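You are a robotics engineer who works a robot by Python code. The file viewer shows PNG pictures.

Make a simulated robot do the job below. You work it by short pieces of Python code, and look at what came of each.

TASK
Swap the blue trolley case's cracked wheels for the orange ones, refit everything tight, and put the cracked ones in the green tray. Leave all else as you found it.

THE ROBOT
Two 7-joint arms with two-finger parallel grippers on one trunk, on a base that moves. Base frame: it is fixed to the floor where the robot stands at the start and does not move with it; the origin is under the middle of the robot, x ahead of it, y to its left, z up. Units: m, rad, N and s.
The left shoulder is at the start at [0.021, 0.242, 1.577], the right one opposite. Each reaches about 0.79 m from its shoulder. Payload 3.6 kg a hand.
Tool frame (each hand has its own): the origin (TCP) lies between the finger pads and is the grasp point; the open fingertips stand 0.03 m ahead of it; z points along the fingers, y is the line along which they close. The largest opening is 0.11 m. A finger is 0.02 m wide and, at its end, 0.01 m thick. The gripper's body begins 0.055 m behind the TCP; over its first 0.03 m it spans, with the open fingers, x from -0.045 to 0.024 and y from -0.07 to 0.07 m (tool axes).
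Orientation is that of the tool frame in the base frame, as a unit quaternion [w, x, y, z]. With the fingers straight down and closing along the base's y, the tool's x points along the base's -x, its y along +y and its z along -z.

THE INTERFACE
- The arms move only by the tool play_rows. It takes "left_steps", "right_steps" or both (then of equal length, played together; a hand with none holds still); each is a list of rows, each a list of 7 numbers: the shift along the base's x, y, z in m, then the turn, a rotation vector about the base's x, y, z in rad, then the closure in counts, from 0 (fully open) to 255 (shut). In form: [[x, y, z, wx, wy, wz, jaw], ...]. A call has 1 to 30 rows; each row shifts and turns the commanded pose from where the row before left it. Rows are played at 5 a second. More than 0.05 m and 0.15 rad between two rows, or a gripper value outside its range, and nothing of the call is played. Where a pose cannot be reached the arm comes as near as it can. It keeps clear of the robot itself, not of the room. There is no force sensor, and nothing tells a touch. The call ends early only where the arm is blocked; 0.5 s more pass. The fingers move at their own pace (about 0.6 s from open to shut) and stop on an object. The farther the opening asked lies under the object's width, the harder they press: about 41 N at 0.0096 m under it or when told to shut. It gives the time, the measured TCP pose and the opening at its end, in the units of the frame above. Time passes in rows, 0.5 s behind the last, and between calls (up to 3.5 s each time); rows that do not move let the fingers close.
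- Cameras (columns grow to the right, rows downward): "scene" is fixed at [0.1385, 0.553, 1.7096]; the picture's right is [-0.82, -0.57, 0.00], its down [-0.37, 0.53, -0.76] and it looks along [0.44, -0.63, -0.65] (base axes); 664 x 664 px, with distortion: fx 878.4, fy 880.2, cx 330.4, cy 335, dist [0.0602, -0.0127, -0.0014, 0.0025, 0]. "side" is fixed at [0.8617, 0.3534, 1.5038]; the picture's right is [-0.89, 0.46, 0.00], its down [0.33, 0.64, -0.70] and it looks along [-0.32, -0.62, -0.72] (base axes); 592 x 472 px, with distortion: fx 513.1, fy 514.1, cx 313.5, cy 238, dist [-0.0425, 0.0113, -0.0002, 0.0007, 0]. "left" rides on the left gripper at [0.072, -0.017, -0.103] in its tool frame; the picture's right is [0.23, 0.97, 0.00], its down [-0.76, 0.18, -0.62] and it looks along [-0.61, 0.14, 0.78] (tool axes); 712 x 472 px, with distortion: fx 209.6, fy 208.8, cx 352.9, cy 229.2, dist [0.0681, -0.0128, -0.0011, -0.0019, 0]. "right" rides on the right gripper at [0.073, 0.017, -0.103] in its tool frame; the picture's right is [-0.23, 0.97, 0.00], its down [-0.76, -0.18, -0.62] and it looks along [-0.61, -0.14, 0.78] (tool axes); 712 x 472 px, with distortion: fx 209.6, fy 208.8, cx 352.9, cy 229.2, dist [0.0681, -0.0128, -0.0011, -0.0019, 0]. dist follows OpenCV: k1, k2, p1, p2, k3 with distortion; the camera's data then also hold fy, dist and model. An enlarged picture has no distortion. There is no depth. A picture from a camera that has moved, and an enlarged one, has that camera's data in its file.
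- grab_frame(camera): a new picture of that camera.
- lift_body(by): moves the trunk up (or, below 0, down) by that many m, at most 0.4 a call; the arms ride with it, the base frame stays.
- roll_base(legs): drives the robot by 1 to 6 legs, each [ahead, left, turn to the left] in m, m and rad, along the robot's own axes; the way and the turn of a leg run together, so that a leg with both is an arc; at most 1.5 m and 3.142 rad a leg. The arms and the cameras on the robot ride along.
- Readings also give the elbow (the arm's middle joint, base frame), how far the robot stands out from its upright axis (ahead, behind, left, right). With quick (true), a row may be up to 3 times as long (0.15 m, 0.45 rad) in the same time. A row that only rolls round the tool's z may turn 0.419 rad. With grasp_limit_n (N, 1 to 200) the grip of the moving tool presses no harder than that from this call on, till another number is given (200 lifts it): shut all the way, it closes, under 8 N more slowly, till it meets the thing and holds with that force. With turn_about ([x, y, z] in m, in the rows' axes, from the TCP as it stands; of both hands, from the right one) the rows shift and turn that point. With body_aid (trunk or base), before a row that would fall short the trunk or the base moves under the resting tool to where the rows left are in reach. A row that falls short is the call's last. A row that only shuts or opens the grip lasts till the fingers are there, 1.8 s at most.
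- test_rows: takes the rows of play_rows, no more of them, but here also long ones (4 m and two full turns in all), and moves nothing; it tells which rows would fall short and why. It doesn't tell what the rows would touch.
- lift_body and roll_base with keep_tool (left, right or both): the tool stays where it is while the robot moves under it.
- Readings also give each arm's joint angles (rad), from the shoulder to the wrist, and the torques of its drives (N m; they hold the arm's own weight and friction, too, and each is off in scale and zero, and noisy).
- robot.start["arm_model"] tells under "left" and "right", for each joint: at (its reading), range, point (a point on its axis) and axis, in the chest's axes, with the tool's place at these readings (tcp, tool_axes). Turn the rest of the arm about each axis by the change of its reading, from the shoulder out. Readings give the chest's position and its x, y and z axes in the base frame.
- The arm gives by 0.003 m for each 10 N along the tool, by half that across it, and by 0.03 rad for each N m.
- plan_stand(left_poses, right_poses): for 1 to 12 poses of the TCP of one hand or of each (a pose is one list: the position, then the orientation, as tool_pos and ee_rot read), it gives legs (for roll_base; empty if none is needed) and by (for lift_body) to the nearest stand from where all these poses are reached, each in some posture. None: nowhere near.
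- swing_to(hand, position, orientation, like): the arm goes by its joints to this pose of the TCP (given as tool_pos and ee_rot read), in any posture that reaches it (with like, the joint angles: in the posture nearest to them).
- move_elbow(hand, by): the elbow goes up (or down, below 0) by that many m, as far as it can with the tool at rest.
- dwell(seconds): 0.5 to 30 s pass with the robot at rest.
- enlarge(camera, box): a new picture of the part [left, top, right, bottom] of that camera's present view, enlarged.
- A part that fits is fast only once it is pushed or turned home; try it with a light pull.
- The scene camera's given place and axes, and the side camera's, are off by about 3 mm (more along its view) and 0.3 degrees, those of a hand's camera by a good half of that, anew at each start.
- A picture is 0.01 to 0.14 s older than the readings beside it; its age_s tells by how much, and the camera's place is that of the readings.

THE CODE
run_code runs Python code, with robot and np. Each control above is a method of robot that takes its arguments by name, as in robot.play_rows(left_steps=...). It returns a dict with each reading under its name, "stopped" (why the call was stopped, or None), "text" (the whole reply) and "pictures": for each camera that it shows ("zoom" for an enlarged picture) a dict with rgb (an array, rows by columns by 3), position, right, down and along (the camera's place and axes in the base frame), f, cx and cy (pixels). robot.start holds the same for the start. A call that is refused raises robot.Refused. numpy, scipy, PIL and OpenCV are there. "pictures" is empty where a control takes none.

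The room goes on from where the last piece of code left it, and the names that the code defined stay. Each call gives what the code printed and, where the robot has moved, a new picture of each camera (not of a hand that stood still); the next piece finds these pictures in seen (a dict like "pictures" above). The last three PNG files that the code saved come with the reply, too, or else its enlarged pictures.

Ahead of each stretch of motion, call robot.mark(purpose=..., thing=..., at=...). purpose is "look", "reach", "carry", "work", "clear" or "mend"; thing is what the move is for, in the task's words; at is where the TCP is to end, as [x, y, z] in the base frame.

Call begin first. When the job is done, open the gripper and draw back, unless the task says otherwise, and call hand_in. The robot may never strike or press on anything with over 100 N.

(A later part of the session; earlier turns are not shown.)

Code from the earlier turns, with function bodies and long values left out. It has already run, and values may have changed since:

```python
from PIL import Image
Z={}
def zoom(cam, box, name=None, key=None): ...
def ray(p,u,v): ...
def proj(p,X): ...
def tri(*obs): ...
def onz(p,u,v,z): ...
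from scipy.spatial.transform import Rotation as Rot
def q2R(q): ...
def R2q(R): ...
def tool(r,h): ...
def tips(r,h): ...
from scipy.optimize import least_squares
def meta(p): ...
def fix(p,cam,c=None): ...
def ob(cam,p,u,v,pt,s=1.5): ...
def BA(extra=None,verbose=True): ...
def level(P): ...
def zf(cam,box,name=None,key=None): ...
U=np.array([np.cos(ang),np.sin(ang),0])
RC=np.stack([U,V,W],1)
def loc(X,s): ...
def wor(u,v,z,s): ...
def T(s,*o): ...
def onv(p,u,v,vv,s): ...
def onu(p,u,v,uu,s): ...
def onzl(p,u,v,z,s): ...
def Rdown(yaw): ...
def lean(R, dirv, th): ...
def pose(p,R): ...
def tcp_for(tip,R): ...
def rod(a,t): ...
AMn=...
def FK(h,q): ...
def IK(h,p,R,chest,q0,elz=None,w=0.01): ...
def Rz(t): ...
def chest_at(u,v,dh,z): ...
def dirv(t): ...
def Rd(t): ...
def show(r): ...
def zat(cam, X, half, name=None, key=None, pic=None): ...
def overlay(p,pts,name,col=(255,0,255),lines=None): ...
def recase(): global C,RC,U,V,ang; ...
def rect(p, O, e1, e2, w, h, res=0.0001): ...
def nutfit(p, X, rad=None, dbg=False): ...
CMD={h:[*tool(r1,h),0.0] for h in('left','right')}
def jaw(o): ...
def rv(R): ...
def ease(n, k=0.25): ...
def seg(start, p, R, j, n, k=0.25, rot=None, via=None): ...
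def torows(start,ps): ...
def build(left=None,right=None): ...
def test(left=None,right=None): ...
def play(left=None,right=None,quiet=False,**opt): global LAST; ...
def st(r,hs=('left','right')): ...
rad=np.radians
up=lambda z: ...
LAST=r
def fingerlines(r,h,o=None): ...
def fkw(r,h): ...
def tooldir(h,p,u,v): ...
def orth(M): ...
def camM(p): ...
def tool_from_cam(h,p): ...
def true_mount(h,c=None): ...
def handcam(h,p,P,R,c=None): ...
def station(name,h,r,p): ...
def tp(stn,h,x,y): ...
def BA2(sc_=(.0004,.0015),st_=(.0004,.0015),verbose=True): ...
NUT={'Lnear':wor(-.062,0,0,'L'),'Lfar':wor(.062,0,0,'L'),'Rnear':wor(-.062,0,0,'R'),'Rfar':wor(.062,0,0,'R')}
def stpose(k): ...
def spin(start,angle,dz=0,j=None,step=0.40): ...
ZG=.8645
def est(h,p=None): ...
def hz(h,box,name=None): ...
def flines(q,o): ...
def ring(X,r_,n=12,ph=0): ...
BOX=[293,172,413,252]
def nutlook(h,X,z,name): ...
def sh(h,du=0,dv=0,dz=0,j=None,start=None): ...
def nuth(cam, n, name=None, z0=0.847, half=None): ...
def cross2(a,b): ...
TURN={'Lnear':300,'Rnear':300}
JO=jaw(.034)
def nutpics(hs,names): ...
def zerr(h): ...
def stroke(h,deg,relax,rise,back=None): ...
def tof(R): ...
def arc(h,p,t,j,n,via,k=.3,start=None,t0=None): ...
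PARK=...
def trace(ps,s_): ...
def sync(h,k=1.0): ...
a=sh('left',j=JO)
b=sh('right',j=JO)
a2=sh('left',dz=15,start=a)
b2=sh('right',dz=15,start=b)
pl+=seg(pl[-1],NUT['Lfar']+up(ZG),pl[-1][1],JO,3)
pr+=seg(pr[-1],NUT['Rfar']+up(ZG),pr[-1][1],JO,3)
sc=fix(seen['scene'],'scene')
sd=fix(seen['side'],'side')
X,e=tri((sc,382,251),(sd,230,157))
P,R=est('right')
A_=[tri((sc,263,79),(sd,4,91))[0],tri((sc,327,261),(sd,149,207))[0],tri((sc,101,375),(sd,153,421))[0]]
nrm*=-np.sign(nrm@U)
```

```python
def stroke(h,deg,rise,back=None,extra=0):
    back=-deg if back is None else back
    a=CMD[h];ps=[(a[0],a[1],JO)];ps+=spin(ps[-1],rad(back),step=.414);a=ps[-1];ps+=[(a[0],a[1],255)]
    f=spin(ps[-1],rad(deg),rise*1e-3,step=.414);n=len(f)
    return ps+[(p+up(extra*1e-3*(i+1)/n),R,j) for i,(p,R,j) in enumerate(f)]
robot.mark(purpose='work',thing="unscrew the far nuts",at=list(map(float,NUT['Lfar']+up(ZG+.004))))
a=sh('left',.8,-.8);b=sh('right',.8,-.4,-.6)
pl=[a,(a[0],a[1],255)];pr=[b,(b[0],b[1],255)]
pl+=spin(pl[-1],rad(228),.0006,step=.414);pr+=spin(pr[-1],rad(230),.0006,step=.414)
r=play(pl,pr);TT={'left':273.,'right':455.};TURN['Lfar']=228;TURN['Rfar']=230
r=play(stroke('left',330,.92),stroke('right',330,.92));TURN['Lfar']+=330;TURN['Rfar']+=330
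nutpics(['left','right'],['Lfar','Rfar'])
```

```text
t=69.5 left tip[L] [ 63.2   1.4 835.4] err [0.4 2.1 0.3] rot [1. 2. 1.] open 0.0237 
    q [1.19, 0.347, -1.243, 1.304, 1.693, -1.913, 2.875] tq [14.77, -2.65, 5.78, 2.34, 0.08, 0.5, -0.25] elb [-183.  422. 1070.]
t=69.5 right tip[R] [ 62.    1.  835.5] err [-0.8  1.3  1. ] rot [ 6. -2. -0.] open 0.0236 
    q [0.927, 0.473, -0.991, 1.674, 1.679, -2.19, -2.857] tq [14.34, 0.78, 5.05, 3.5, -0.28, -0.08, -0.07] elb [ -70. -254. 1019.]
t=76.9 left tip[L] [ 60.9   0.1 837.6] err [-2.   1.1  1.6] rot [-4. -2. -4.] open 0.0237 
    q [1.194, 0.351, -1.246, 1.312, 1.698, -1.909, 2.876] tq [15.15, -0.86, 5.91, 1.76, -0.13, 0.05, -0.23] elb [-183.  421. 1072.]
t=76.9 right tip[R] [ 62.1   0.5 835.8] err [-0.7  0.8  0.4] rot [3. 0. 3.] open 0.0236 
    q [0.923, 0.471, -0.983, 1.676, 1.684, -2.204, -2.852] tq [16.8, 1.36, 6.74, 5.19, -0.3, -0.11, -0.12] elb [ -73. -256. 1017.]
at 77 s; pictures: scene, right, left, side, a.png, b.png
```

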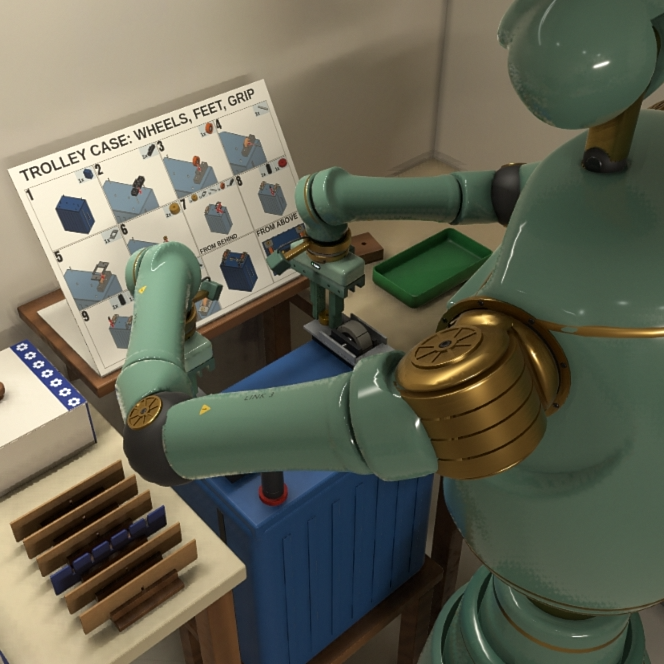

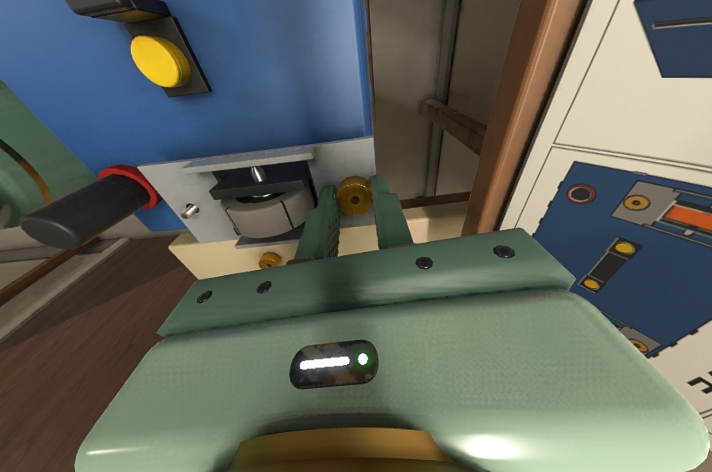

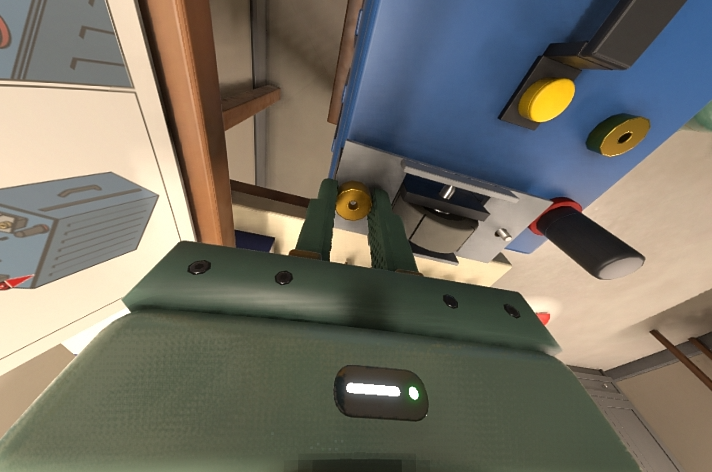

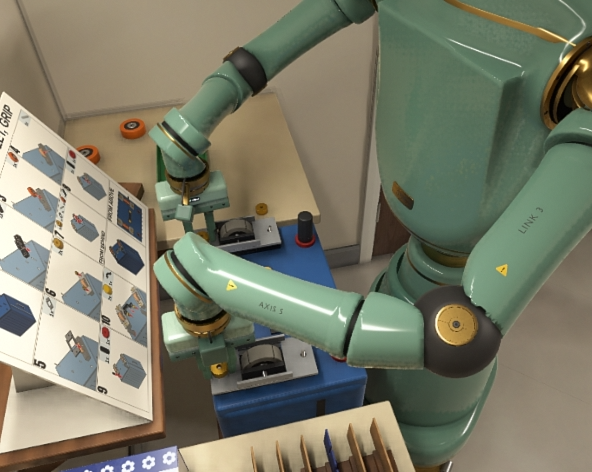

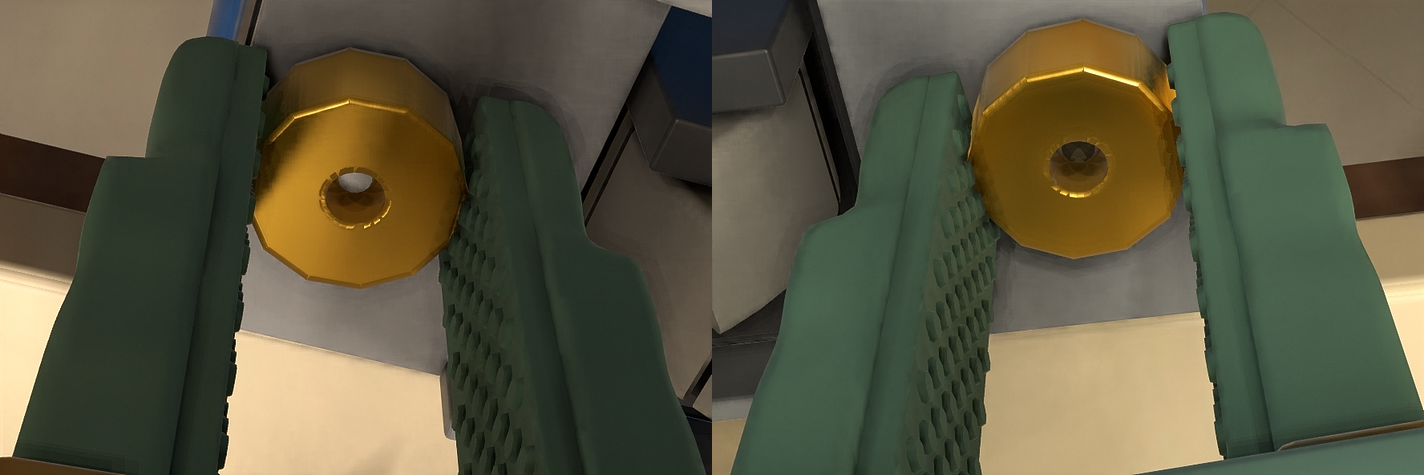

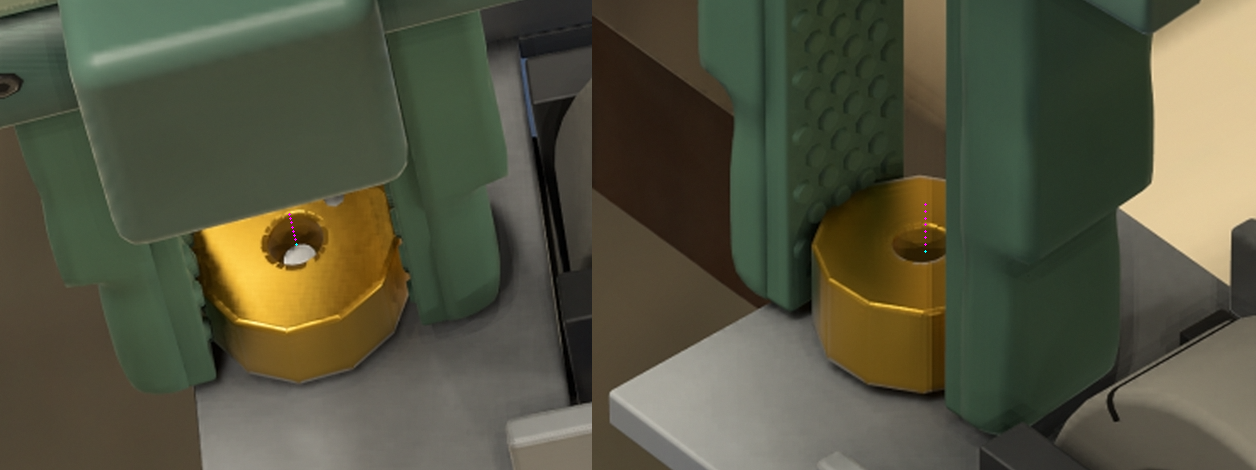

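```python
for k in range(3):
    e=3 if k==2 else 0
    r=play(stroke('left',330,.92,extra=e),stroke('right',330,.92,extra=e));TURN['Lfar']+=330;TURN['Rfar']+=330
nutpics(['left','right'],['Lfar','Rfar']);print(TURN)
```

```text
t=84.2 left tip[L] [ 61.5   0.2 837.5] err [-1.2  0.9  0.6] rot [ 4.  2. -2.] open 0.0237 
    q [1.197, 0.347, -1.248, 1.309, 1.703, -1.916, 2.882] tq [16.01, -1.7, 5.89, 3.05, 0.51, 0.25, -0.19] elb [-184.  422. 1073.]
t=84.2 right tip[R] [ 62.6  -0.5 837.4] err [-0.1 -0.   1.1] rot [-3.  2.  3.] open 0.0236 
    q [0.925, 0.469, -0.981, 1.676, 1.695, -2.22, -2.843] tq [15.29, 0.44, 6.57, 4.05, -0.55, 0.06, -0.21] elb [ -70. -259. 1020.]
t=91.8 left tip[L] [ 63.1  -0.3 839.9] err [0.4 0.6 2. ] rot [-5.  4. -5.] open 0.0237 
    q [1.196, 0.349, -1.237, 1.312, 1.709, -1.927, 2.883] tq [16.41, -0.82, 6.55, 2.05, -0.3, -0.15, -0.3] elb [-183.  422. 1070.]
t=91.8 right tip[R] [ 61.9   0.3 838.7] err [-0.8  0.8  1.4] rot [-2.  4.  1.] open 0.0236 
    q [0.93, 0.473, -0.983, 1.679, 1.703, -2.22, -2.838] tq [15.45, 0.99, 6.25, 4.47, -0.19, -0.05, -0.03] elb [ -66. -255. 1019.]
t=99.1 left tip[L] [ 62.5  -0.3 844.6] err [-0.3  0.5  2.8] rot [ 0. -0.  1.] open 0.0237 
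    q [1.22, 0.354, -1.265, 1.319, 1.728, -1.918, 2.896] tq [16.49, -1.37, 5.94, 1.92, 0.05, -0.08, -0.25] elb [-182.  428. 1074.]
t=99.1 right tip[R] [ 63.6  -0.4 844.6] err [0.8 0.  3.4] rot [1. 2. 1.] open 0.0236 
    q [0.922, 0.461, -0.955, 1.682, 1.716, -2.258, -2.822] tq [14.79, 1.05, 4.87, 4.21, -0.09, -0.09, -0.17] elb [ -73. -251. 1017.]
{'Lnear': 1560, 'Rnear': 1548, 'Lfar': 1548, 'Rfar': 1550}
at 99 s; pictures: scene, right, left, side, a.png, b.png
```

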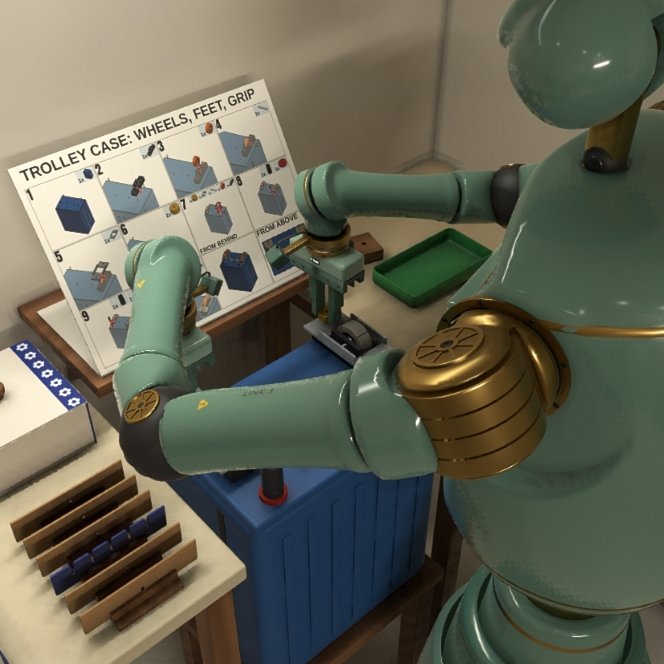

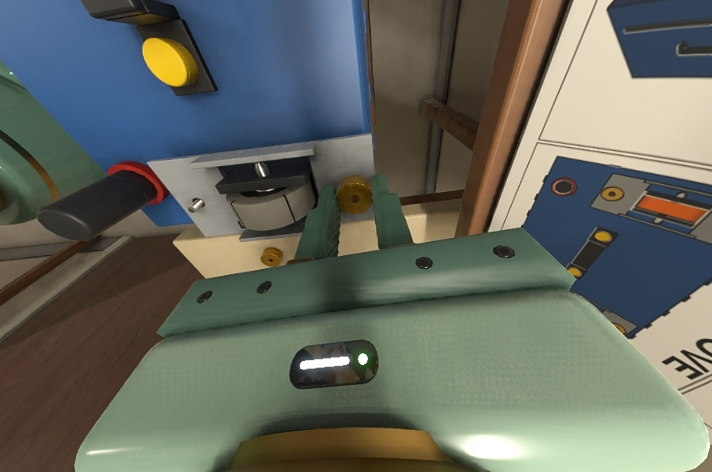

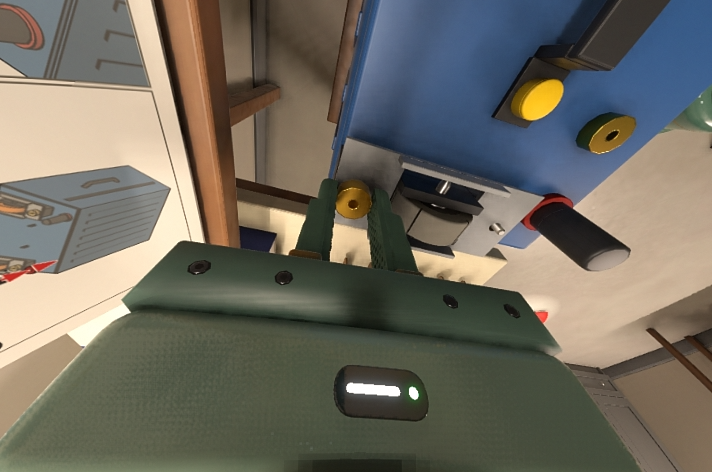

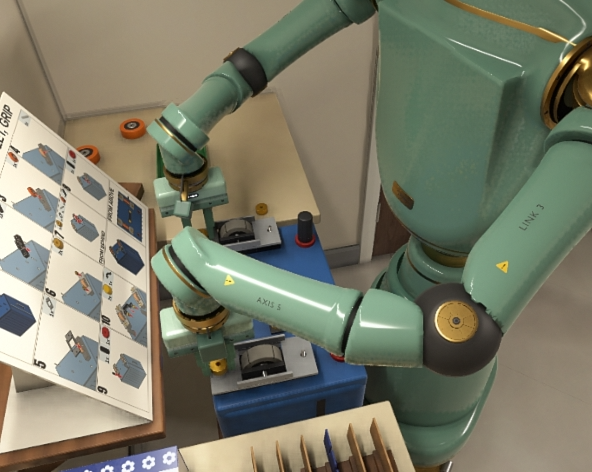

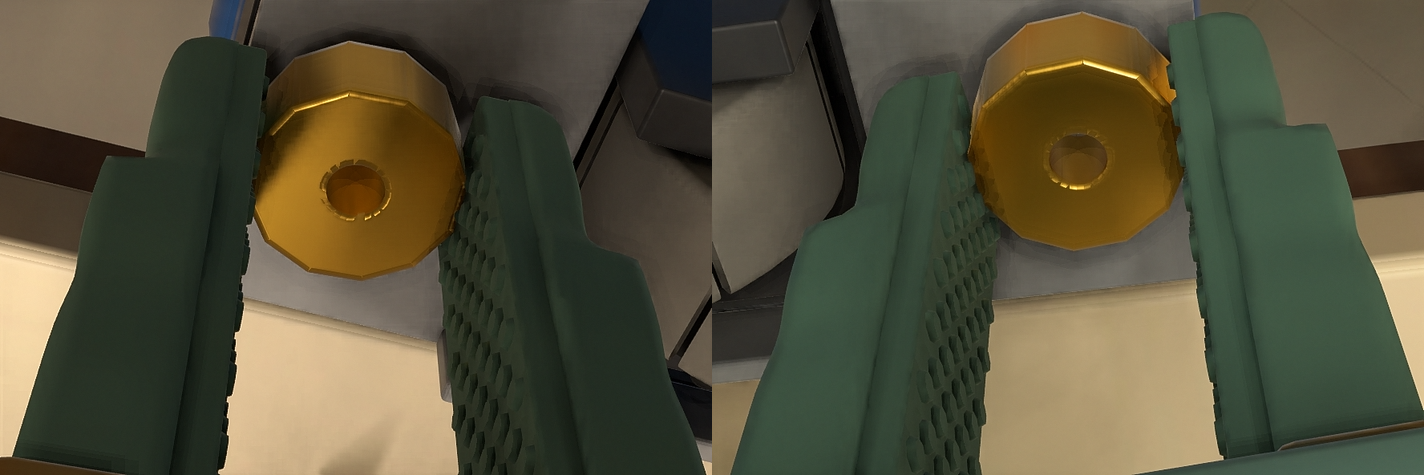

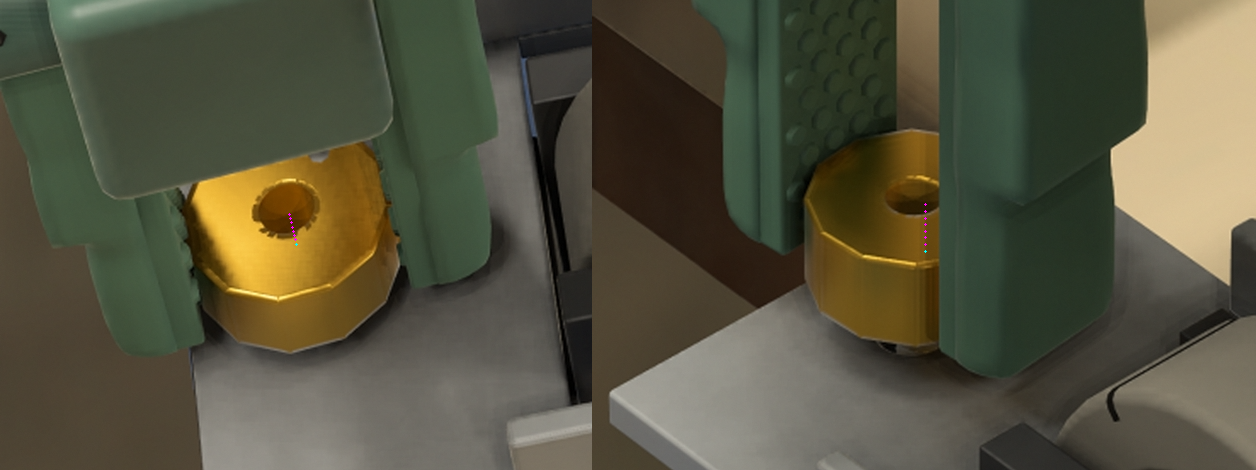

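```python
def chest(r=None):
    r=r or LAST;return np.array(r['chest position']),orth(np.array(r['chest axes']).T)
def IKfree(h,p,R,elz,q0=None):
    # j7 unbounded
    m=AMn[h];old=m['rng'].copy();m['rng'][6]=[-9,9]
    try: out=IK(h,p,R,chest(),np.array(LAST[h+'_joint angles']) if q0 is None else q0,elz)
    finally: m['rng']=old
    return out
for s_ in'LR':
  for v_ in(.03,.085,.2):
    for ln in(0,20,35):
        R=lean(Rd(rad(270)),-U,rad(ln));o=[]
        for elz in(1.02,1.10):
            q,e,el=IKfree('left',tcp_for(wor(0,v_,.827,s_),R),R,elz);o.append((round(q[6],2),round(q[1],2),round(e,4),round(el[2],2)))
        print(s_,v_,ln,[tuple(map(float,x)) for x in o])
```

```text
L 0.03 0 [(2.95, 0.39, 0.0, 0.99), (2.91, 0.57, 0.0, 1.07)]
L 0.03 20 [(2.84, 0.61, 0.0, 1.0), (2.98, 0.74, 0.0, 1.07)]
L 0.03 35 [(2.86, 0.73, 0.0, 1.0), (3.14, 0.83, 0.0, 1.07)]
L 0.085 0 [(2.8, 0.46, 0.0, 0.99), (2.77, 0.66, 0.0, 1.07)]
L 0.085 20 [(2.66, 0.68, 0.0, 1.0), (2.79, 0.85, 0.0, 1.07)]
L 0.085 35 [(2.65, 0.8, 0.0, 1.0), (2.93, 0.95, 0.0, 1.08)]
L 0.2 0 [(2.43, 0.49, 0.0, 0.99), (2.42, 0.78, 0.0, 1.07)]
L 0.2 20 [(2.27, 0.75, 0.0, 1.0), (2.37, 0.99, 0.0, 1.08)]
L 0.2 35 [(2.19, 0.86, 0.0, 1.01), (2.42, 1.1, 0.0, 1.08)]
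R 0.03 0 [(3.24, -0.27, 0.0, 0.99), (3.3, -0.12, 0.0, 1.06)]
R 0.03 20 [(3.37, -0.06, 0.0, 0.99), (3.53, -0.03, 0.0, 1.06)]
R 0.03 35 [(3.5, 0.02, 0.0, 0.99), (3.76, -0.01, 0.0, 1.06)]
R 0.085 0 [(3.28, -0.08, 0.0, 0.99), (3.28, 0.04, 0.0, 1.06)]
R 0.085 20 [(3.33, 0.1, 0.0, 0.99), (3.49, 0.14, 0.0, 1.06)]
R 0.085 35 [(3.44, 0.18, 0.0, 0.99), (3.7, 0.17, 0.0, 1.06)]
R 0.2 0 [(3.16, 0.21, 0.0, 0.99), (3.13, 0.35, 0.0, 1.06)]
R 0.2 20 [(3.13, 0.41, 0.0, 0.99), (3.27, 0.48, 0.0, 1.06)]
R 0.2 35 [(3.19, 0.51, 0.0, 0.99), (3.47, 0.54, 0.0, 1.06)]
at 99 s; pictures: none, as the robot has not moved
```

```python
for h in('left','right'): sync(h)
a=sh('left',dz=8);b=sh('right',dz=8)
pl=[sh('left',dz=4),a]+arc('left',PARK['Lfar']+up(.047),225,255,15,[a[0]+up(.035),wor(0,-.05,.93,'L'),PARK['Lfar']+up(.13),PARK['Lfar']+up(.09)],start=a)
pr=[sh('right',dz=4),b]+arc('right',PARK['Rfar']+up(.046),410,255,15,[b[0]+up(.025),PARK['Rfar']+up(.13),PARK['Rfar']+up(.10)],start=b)
pl+=seg(pl[-1],PARK['Lfar']+up(.0340),pl[-1][1],255,3);pr+=seg(pr[-1],PARK['Rfar']+up(.0330),pr[-1][1],255,3)
trace(pl,'L');trace(pr,'R');t=test(pl,pr)
if 'every row' in t['text']:
    robot.mark(purpose='carry',thing="the far nuts, set aside",at=list(map(float,pl[-1][0])))
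    r=play(pl,pr);TT={'left':225.,'right':410.}
    Image.fromarray(np.hstack([hz('left',BOX)['rgb'],hz('right',BOX)['rgb']])).save('a.png')
    zat('side',PARK['Lfar']+up(.01),45,'b.png');zat('side',PARK['Rfar']+up(.01),45,'c.png')
```

```text
[ 63   0 849] [ 63   0 853] [ 62  -1 858] [ 59  -3 865] [ 52  -9 872] [ 39 -19 879] [ 19 -35 885] [ -5 -54 888] [-29 -74 888] [-52 -92 885] [ -72 -108  878] [ -88 -121  868] [ -98 -129  855] [-103 -133  843] [-105 -135  831] [-105 -135  822] [-105 -135  815] [-105 -135  811] [-105 -135  806] [-105 -135  802] 
[ 64   0 848] [ 64   0 852] [ 64  -1 855] [ 63  -4 859] [ 61 -10 863] [ 58 -21 867] [ 53 -37 869] [ 48 -54 869] [ 43 -70 867] [ 39 -84 862] [ 35 -95 855] [  33 -103  846] [  31 -109  834] [  30 -111  822] [  30 -112  812] [  30 -112  803] [  30 -112  796] [  30 -112  792] [  30 -112  787] [  30 -112  783] 
left_steps 20 max step 0.0312 0.07
right_steps 20 max step 0.0174 0.066
every row is in reach
t=103.7 left tip[R] [-104.9  134.8  801.6] err [-0.1 -0.7 -0.4] rot [ 5. -2. -1.] open 0.0237 
    q [1.22, 0.314, -1.691, 1.895, 1.606, -1.784, 2.73] tq [12.3, -1.5, 6.36, 2.4, 0.03, -0.06, -0.23] elb [-181.  410. 1066.]
t=103.7 right tip[R] [  29.1 -113.   781.9] err [-0.8 -1.1 -1.1] rot [5. 3. 4.] open 0.0236 
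    q [0.649, 0.77, -0.878, 1.862, 1.525, -1.965, -2.314] tq [10.11, 4.84, 5.2, 4.79, 0.09, -0.05, -0.18] elb [-133. -352. 1012.]
at 104 s; pictures: scene, right, left, side, a.png, b.png, c.png
```

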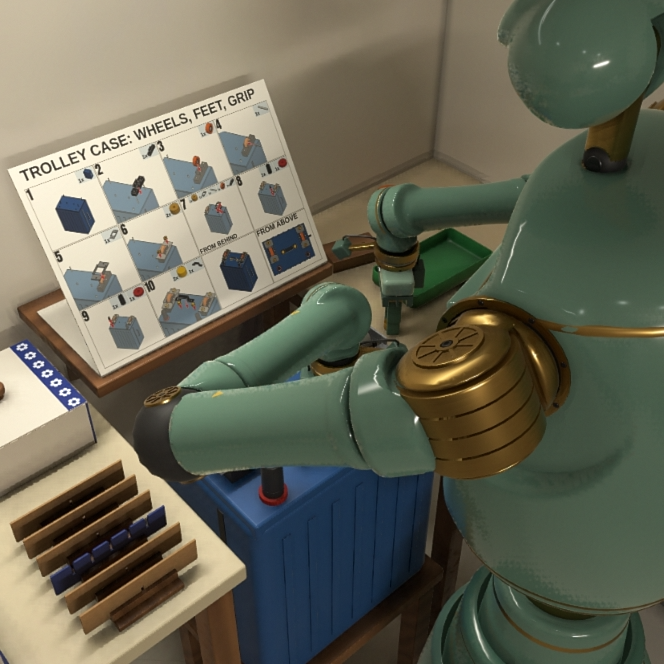

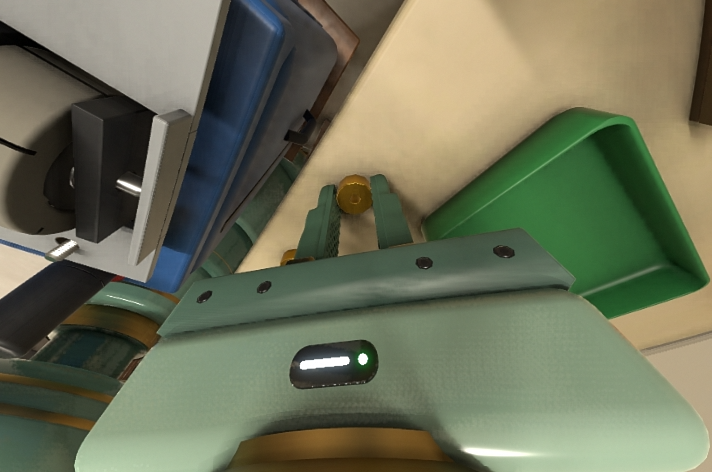

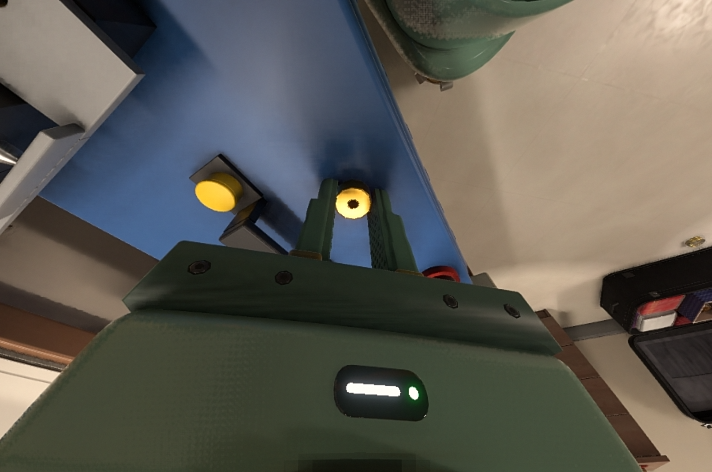

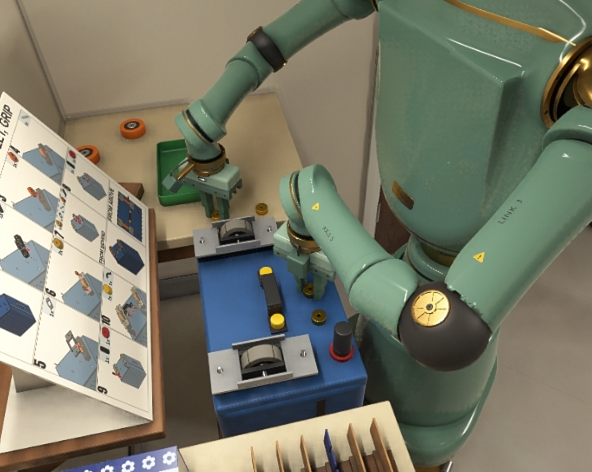

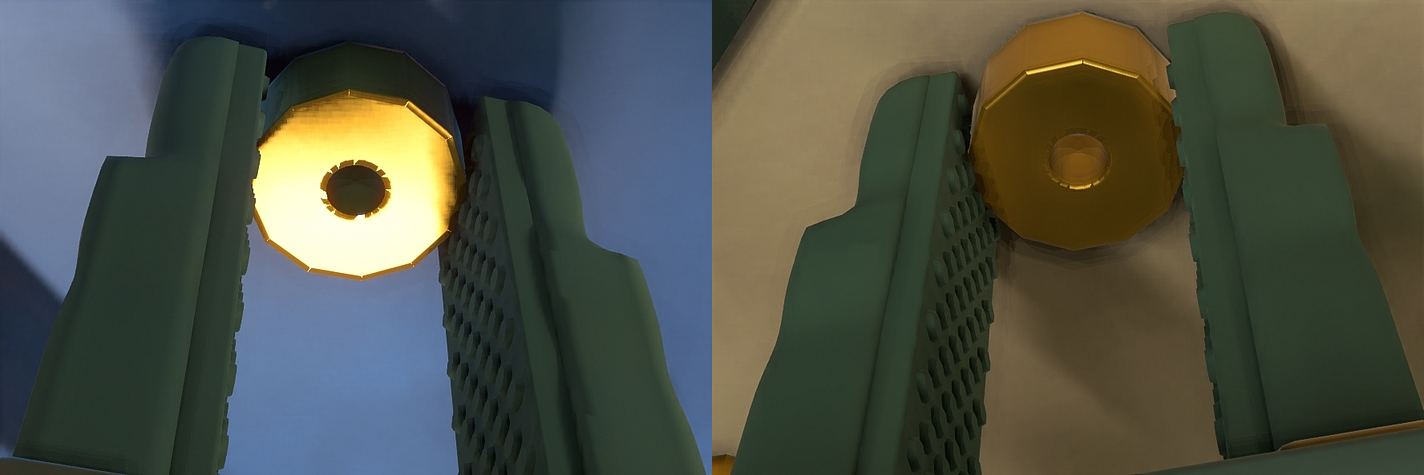

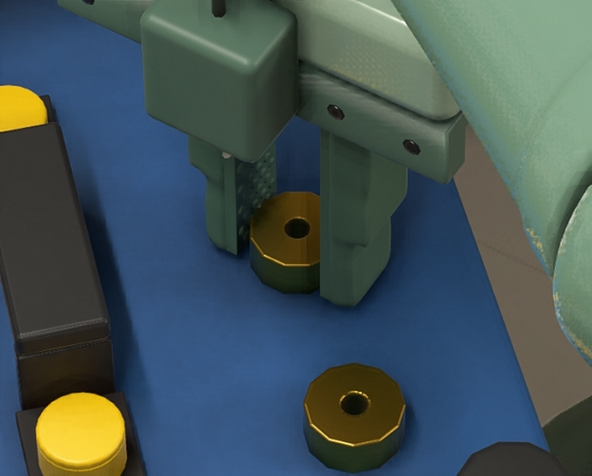

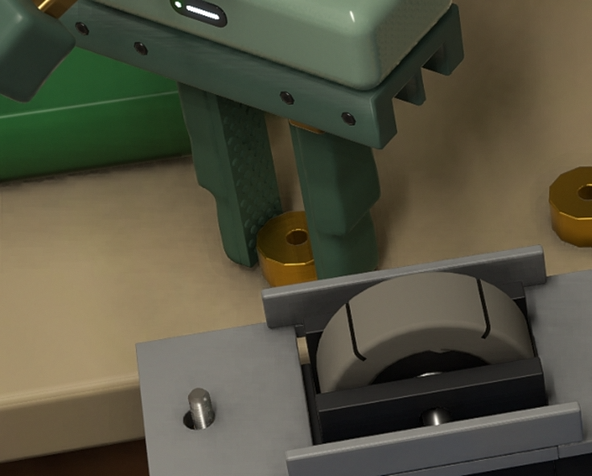

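```python
for h in('left','right'): sync(h,.7)
a=sh('left',j=JO);b=sh('right',j=JO)
a2=sh('left',dz=16,start=a);b2=sh('right',dz=16,start=b)
JP=jaw(.084);ZP=.859
pl=[a,a2]+arc('left',wor(0,0,ZP+.02,'L'),180,JP,15,[a2[0]+up(.09),wor(-.03,-.05,.94,'L'),wor(0,0,.935,'L'),wor(0,0,.92,'L')],start=a2)
pr=[b,b2]+arc('right',wor(0,0,ZP+.02,'R'),360,JP,15,[b2[0]+up(.13),wor(.02,-.09,.955,'R'),wor(0,0,.94,'R'),wor(0,0,.925,'R')],start=b2)
pl+=seg(pl[-1],wor(0,0,ZP,'L'),pl[-1][1],JP,3);pr+=seg(pr[-1],wor(0,0,ZP,'R'),pr[-1][1],JP,3)
trace(pl,'L');trace(pr,'R');print([round(110*(1-j/255)) for p,R,j in pr]);t=test(pl,pr)
```

```text
[-105 -135  802] [-105 -135  818] [-104 -135  831] [-101 -131  847] [ -94 -123  864] [ -83 -109  879] [-67 -89 891] [-51 -69 898] [-36 -50 900] [-23 -33 899] [-13 -19 896] [ -7 -10 890] [ -2  -4 881] [ -1  -1 872] [  0   0 863] [  0   0 855] [  0   0 849] [  0   0 843] [  0   0 835] [  0   0 829] 
[  29 -112  782] [  29 -112  798] [  29 -112  818] [  29 -111  841] [  28 -108  864] [  26 -101  885] [ 22 -89 900] [ 18 -74 908] [ 14 -58 910] [ 10 -41 908] [  6 -26 903] [  3 -14 896] [  1  -6 885] [  0  -2 875] [  0   0 865] [  0   0 856] [  0   0 849] [  0   0 843] [  0   0 835] [  0   0 829] 
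[34, 34, 36, 38, 41, 44, 48, 53, 57, 61, 65, 70, 74, 77, 80, 82, 84, 84, 84, 84]
left_steps 20 max step 0.0277 0.066
right_steps 20 max step 0.0239 0.074
every row is in reach
at 104 s; pictures: scene, side
```

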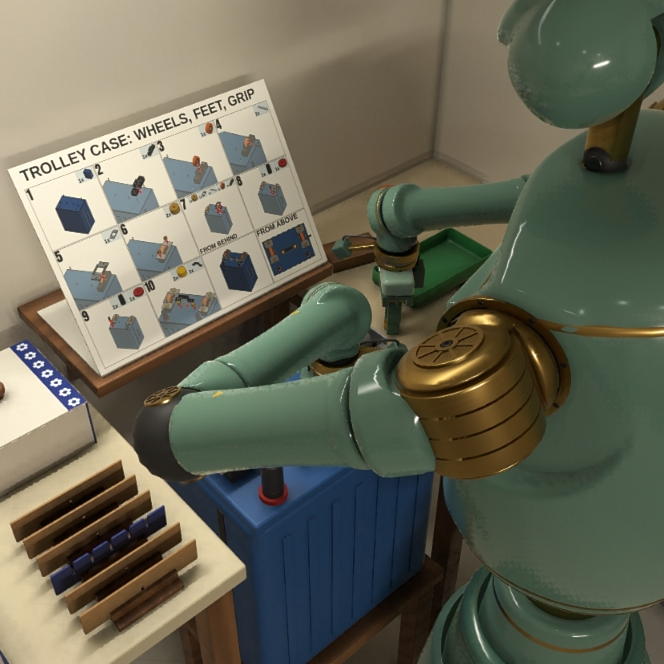

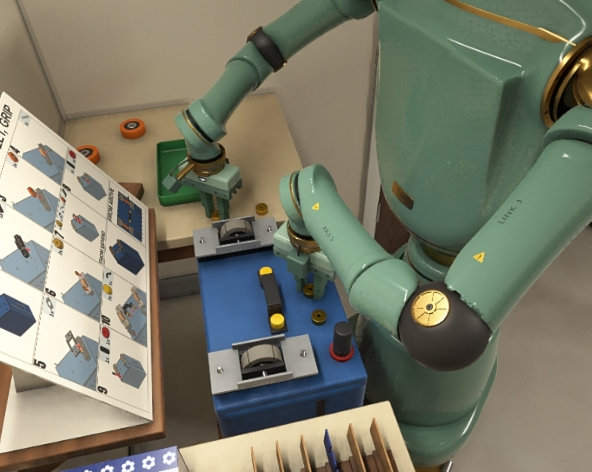

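```python
robot.mark(purpose='reach',thing="the keeper plates",at=list(map(float,pl[-1][0])))
r=play(pl,pr);TT={'left':180.,'right':360.}
def box3(s_,u0,u1,v0,v1,z): return [wor(u,v,z,s_) for u,v in[(u0,v0),(u1,v0),(u1,v1),(u0,v1),(u0,v0)]]
def forklines(s_,plate=True):
    L=[box3(s_,-.0306,.0306,.0126,.0186,.846),box3(s_,-.0306,.0306,-.0186,-.0126,.846)]
    if plate: L+=[box3(s_,-.077,.077,-.034,.034,.832),box3(s_,-.04,.04,.030,.034,.846),box3(s_,-.04,.04,-.034,-.030,.846)]
    else: L+=[box3(s_,-.077,-.032,-.0186,.0186,.828),box3(s_,.032,.077,-.0186,.0186,.828)]
    return L
for h,s_,f in(('left','L','a.png'),('right','R','b.png')):
    q=hz(h,[215,85,495,271]);Z[h+'pl']=q;overlay(q,[wor(u,0,.8428,s_) for u in(-.062,.062)],f,lines=forklines(s_)+flines(q,LAST[h+'_opening']))
```

```text
t=108.5 left tip[L] [  0.1  -0.4 829.9] err [ 0.2 -0.3  0.9] rot [-2.  4. -3.] open 0.0836 
    q [1.201, 0.518, -1.388, 1.62, 1.726, -1.841, 1.408] tq [13.67, 0.35, 6.66, 1.79, -0.1, 0.04, -0.26] elb [-211.  464. 1077.]
t=108.5 right tip[R] [ -0.6   1.5 829.6] err [-0.7  1.4  0.6] rot [ 2. -4. -1.] open 0.0839 
    q [0.963, 0.569, -1.194, 1.901, 1.684, -2.089, -1.012] tq [12.76, 0.71, 5.78, 3.8, 0.11, -0.19, -0.09] elb [ -71. -281. 1030.]
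at 109 s; pictures: scene, right, left, side, a.png, b.png
```

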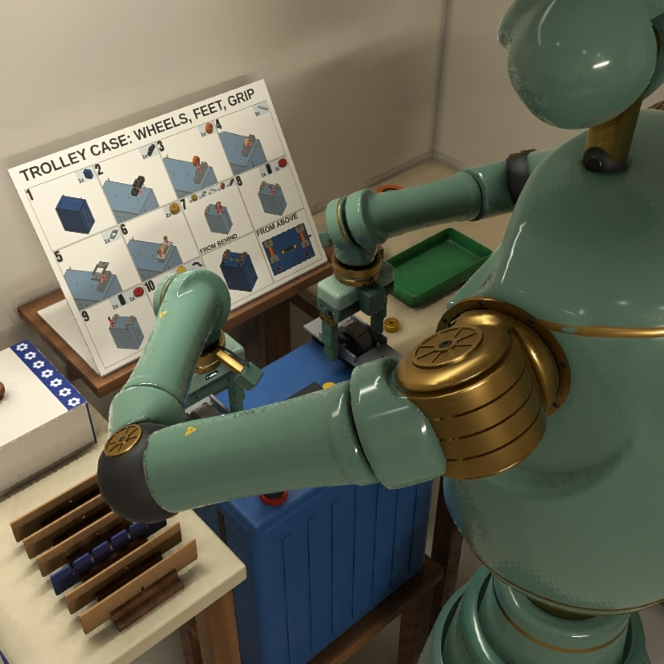

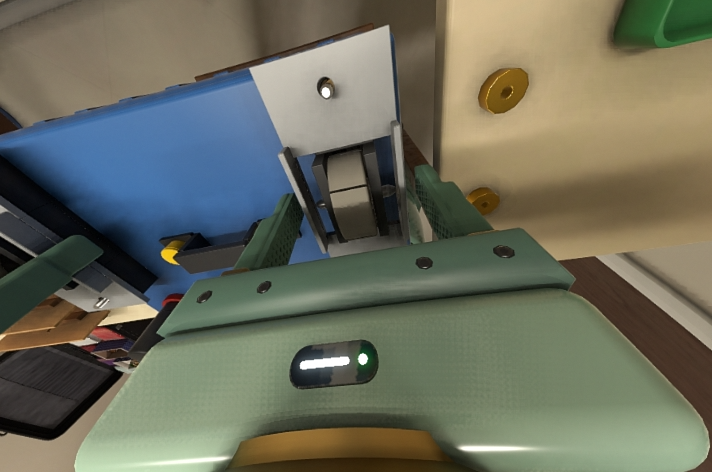

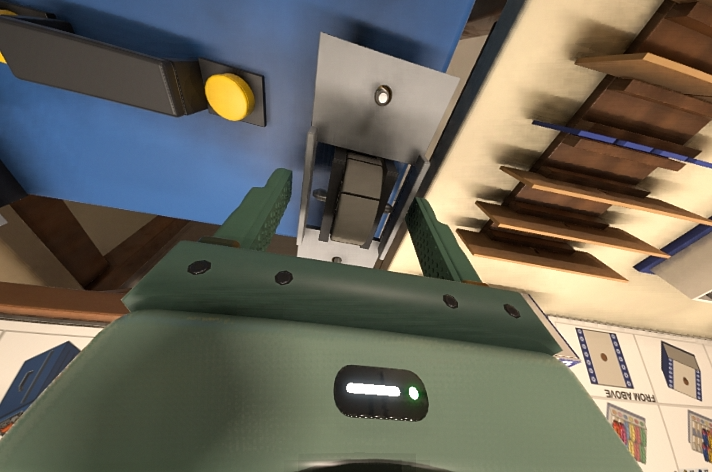

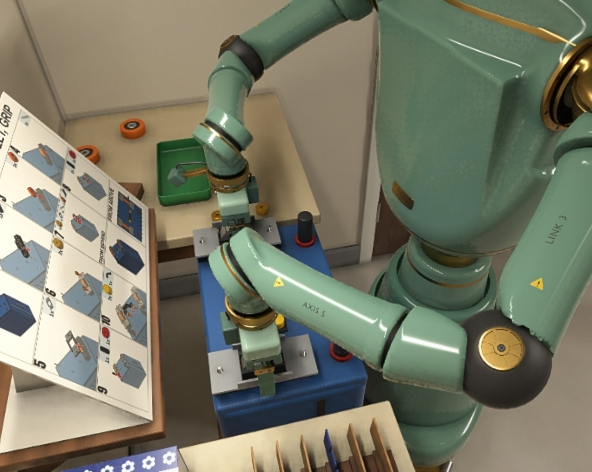

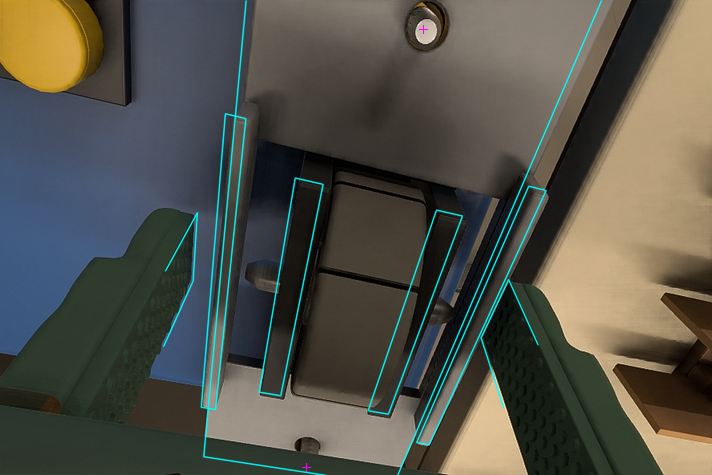

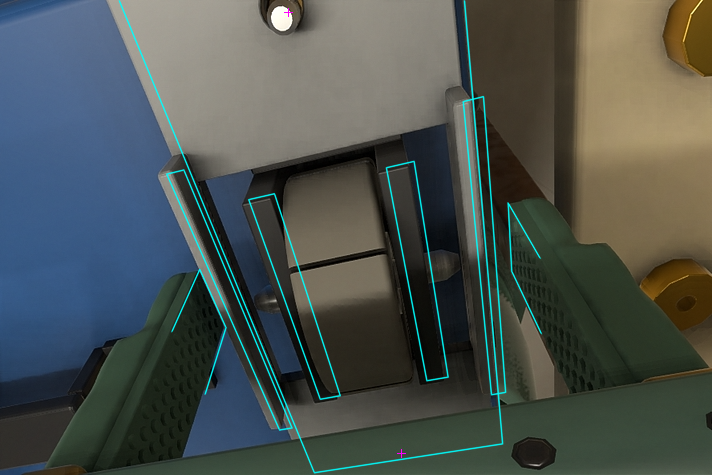

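```python
def locate(h,q,obs,sp=.0015,sr=.003,spx=1.5,P0=None,R0=None):
    P0=q['P'] if P0 is None else P0;R0=q['R'] if R0 is None else R0
    def f(x):
        c=handcam(h,q,P0+x[:3],Rot.from_rotvec(x[3:]).as_matrix()@R0)
        return np.concatenate([((proj(c,np.array([o[0] for o in obs]))-np.array([o[1:] for o in obs]))/spx).ravel(),x[:3]/sp,x[3:]/sr])
    s=least_squares(f,np.zeros(6),x_scale=1e-3);P=P0+s.x[:3];R=Rot.from_rotvec(s.x[3:]).as_matrix()@R0
    c=handcam(h,q,P,R);c['P']=P;c['R']=R
    print(h,'vs est',(s.x[:3]@RC*1000).round(1),(s.x[3:]@RC*1000).round(1),'vs CMD',((P-CMD[h][0])@RC*1000).round(1),(rv(R@CMD[h][1].T)@RC*1000).round(1),'res',(s.fun[:-6]*spx).round(1))
    return c
robot.mark(purpose='carry',thing="the keeper plates, off the studs",at=list(map(float,wor(0,0,ZP+.02,'L'))))
a=sh('left',dv=1.0);b=sh('right',dv=0.2)
pl=[a,(a[0],a[1],255)];pr=[b,(b[0],b[1],255)]
pl+=seg(pl[-1],a[0]+up(.022),a[1],255,5);pr+=seg(pr[-1],b[0]+up(.022),b[1],255,5)
r=play(pl,pr)
Z['leftpl2']=hz('left',[215,60,495,246+20],'a.png');Z['rightpl2']=hz('right',[215,60,495,246+20],'b.png');zat('side',wor(0,0,.85,'L'),70,'c.png')
```

```text
t=110.7 left tip[L] [  0.3   0.6 851.3] err [ 0.3 -0.5  0.3] rot [ 2.  2. -1.] open 0.0672 
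    q [1.244, 0.532, -1.389, 1.662, 1.782, -1.881, 1.454] tq [14.54, -0.51, 6.88, 1.49, -0.01, -0.04, -0.26] elb [-207.  469. 1086.]
t=110.7 right tip[R] [ -0.3   0.9 851.9] err [-0.4  0.6  0.9] rot [ 2. -4. -1.] open 0.0669 
    q [1.023, 0.581, -1.204, 1.936, 1.768, -2.128, -0.958] tq [13.41, 0.22, 5.89, 3.41, -0.02, -0.09, -0.09] elb [ -61. -283. 1042.]
at 111 s; pictures: scene, right, left, side, a.png, b.png, c.png
```

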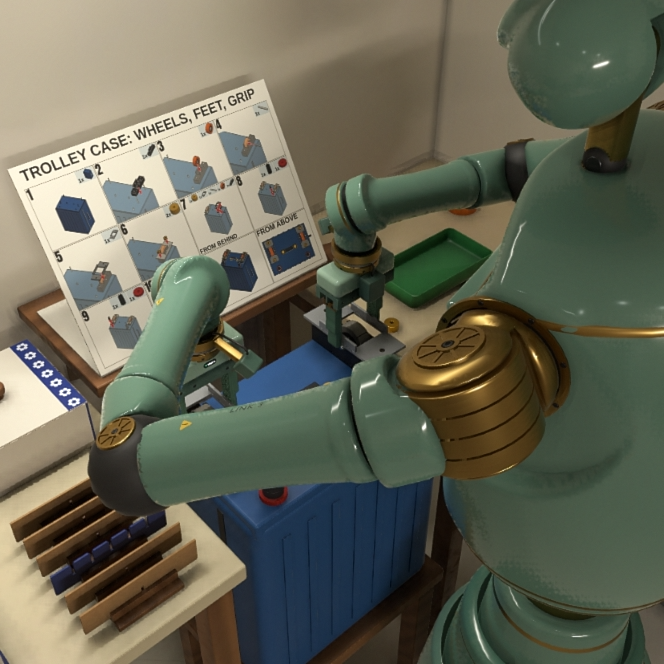

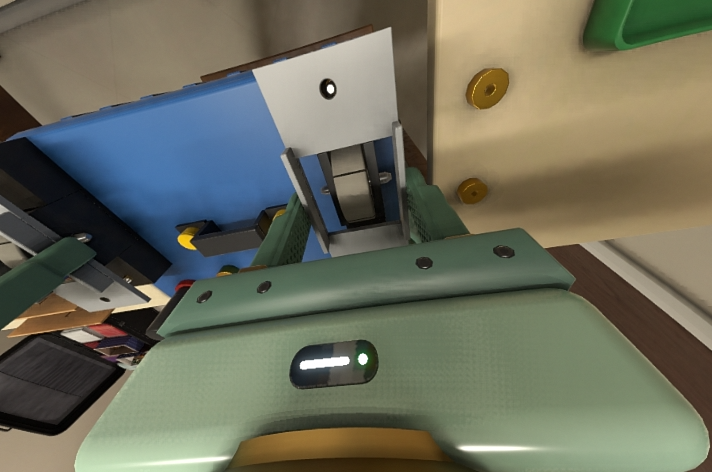

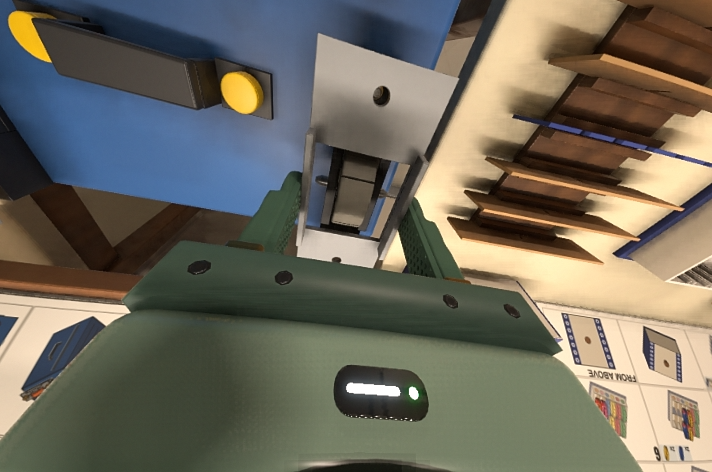

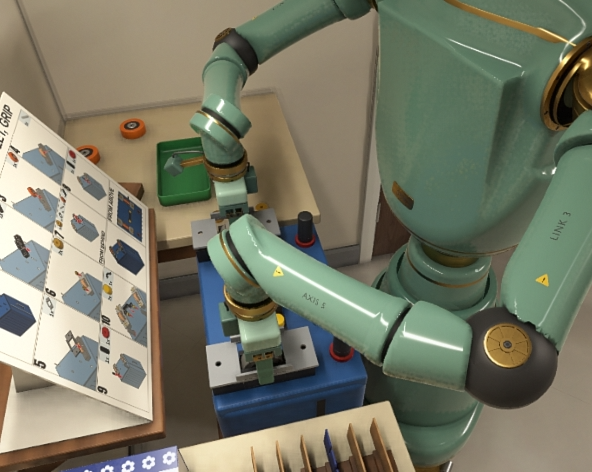

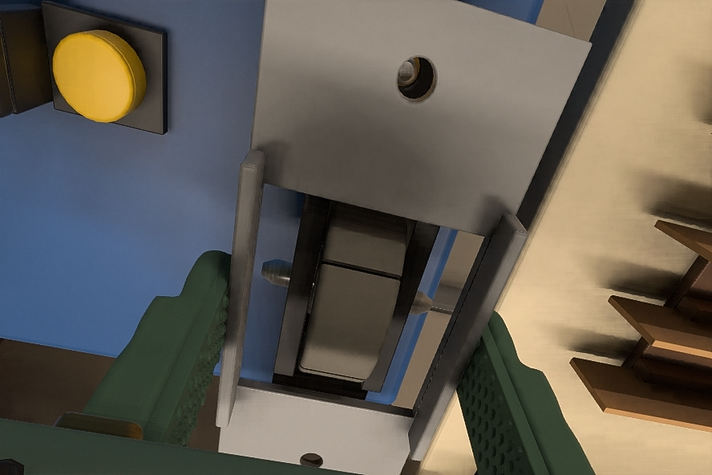

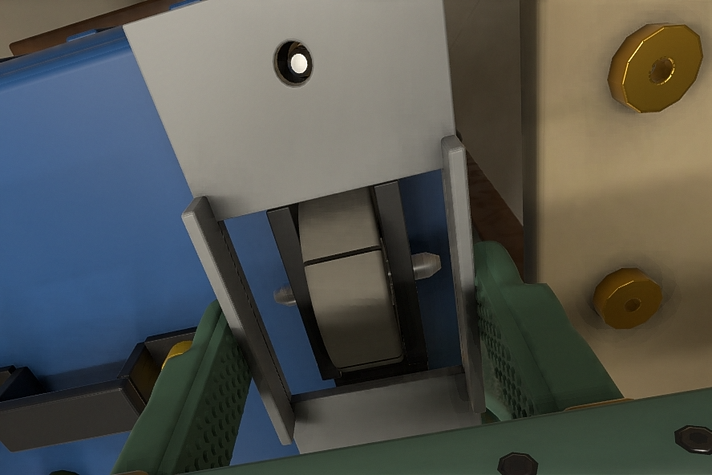

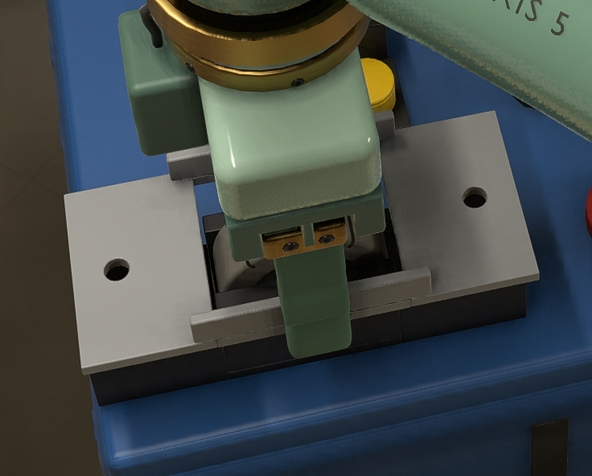

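```python
PARK['Lplate']=wor(.042,-.135,.798,'L');PARK['Rplate']=wor(-.07,-.205,.779,'R')
a=sh('left',dz=16);b=sh('right',dz=16)
pl=[sh('left',dz=7),a]+arc('left',PARK['Lplate']+up(.048),90,255,16,[a[0]+up(.03),wor(.02,-.07,.93,'L'),PARK['Lplate']+up(.125),PARK['Lplate']+up(.10),PARK['Lplate']+up(.08)],start=a,k=.2)
pr=[sh('right',dz=7),b]+arc('right',PARK['Rplate']+up(.048),360,255,16,[b[0]+up(.035),wor(-.02,-.12,.935,'R'),PARK['Rplate']+up(.12),PARK['Rplate']+up(.09)],start=b)
pl+=seg(pl[-1],PARK['Lplate']+up(.0312),pl[-1][1],255,4);pr+=seg(pr[-1],PARK['Rplate']+up(.0310),pr[-1][1],255,4)
trace(pl,'L');print([round(tof(R)) for p,R,j in pl]);trace(pr,'R')
# clearance of the left plate's outline from forks, wheel, feet and grip
def obst():
    P=[]
    for s_ in'LR':
        P+=[wor(.03*np.cos(t),v,.8345+.03*np.sin(t),s_) for t in np.linspace(0,np.pi,19) for v in(-.011,0,.011)]
        P+=[wor(u,v,.846,s_) for u in np.linspace(-.031,.031,9) for v in(-.019,.019)]+[wor(u,0,.843,s_) for u in(-.062,.062)]
        P+=[wor(u,v,.828,s_) for u in np.linspace(-.077,.077,17) for v in(-.019,.019)]+[wor(0,v,.839,s_) for v in(-.029,.029)]
        P+=[wor(-.126+.013*np.cos(t),(.012 if s_=='R' else -.012)+.013*np.sin(t),.868,s_) for t in np.arange(8)*np.pi/4]
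    P+=[wor(u,v,.831,'R') for u in(-.05,-.026) for v in np.linspace(.10,.17,8)]
    P+=[wor(.13,v,.867,'R') for v in np.linspace(-.08,.36,45)]
    return np.array(P)
def clear(ps,lo,hi,P=None):
    P=obst() if P is None else P;out=[]
    for p,R,j in ps:
        Q=(P-p)@R;d=np.maximum(np.maximum(np.array(lo)-Q,Q-np.array(hi)),0);out.append(int(np.linalg.norm(d,axis=1).min()*1000))
    return out
print(clear(pl,[-.077,-.05,.01],[.077,.05,.032]));print(clear(pr,[-.077,-.05,.01],[.077,.05,.032]));t=test(pl,pr)
```

```text
[  0   1 858] [  0   1 867] [  0   0 872] [  2  -4 878] [  5 -15 885] [ 10 -32 889] [ 16 -52 891] [ 22 -72 891] [ 27 -90 888] [  32 -105  883] [  36 -117  877] [  39 -125  869] [  41 -131  860] [  42 -134  850] [  42 -135  840] [  42 -135  830] [  42 -135  822] [  42 -135  816] [  42 -135  813] [  42 -135  808] [  42 -135  803] [  42 -135  799] 
[180, 180, 177, 173, 168, 161, 155, 148, 142, 135, 128, 122, 115, 109, 102, 97, 93, 90, 90, 90, 90, 90]
[  0   0 858] [  0   0 867] [  0  -1 872] [ -1  -5 878] [ -3 -15 884] [ -7 -32 888] [-14 -57 891] [-22 -86 890] [ -32 -114  885] [ -41 -140  878] [ -50 -162  869] [ -58 -180  858] [ -64 -193  846] [ -67 -200  833] [ -69 -204  821] [ -70 -205  811] [ -70 -205  803] [ -70 -205  797] [ -70 -205  794] [ -70 -205  788] [ -70 -205  783] [ -70 -205  780] 
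[0, 0, 5, 11, 18, 22, 24, 24, 21, 16, 11, 8, 11, 16, 11, 13, 16, 18, 18, 18, 20, 21]
[0, 0, 5, 11, 17, 21, 24, 33, 56, 71, 88, 102, 113, 121, 124, 125, 126, 127, 128, 129, 130, 131]
left_steps 22 max step 0.0206 0.114
right_steps 22 max step 0.0301 0.0
every row is in reach
at 111 s; pictures: scene, side
```

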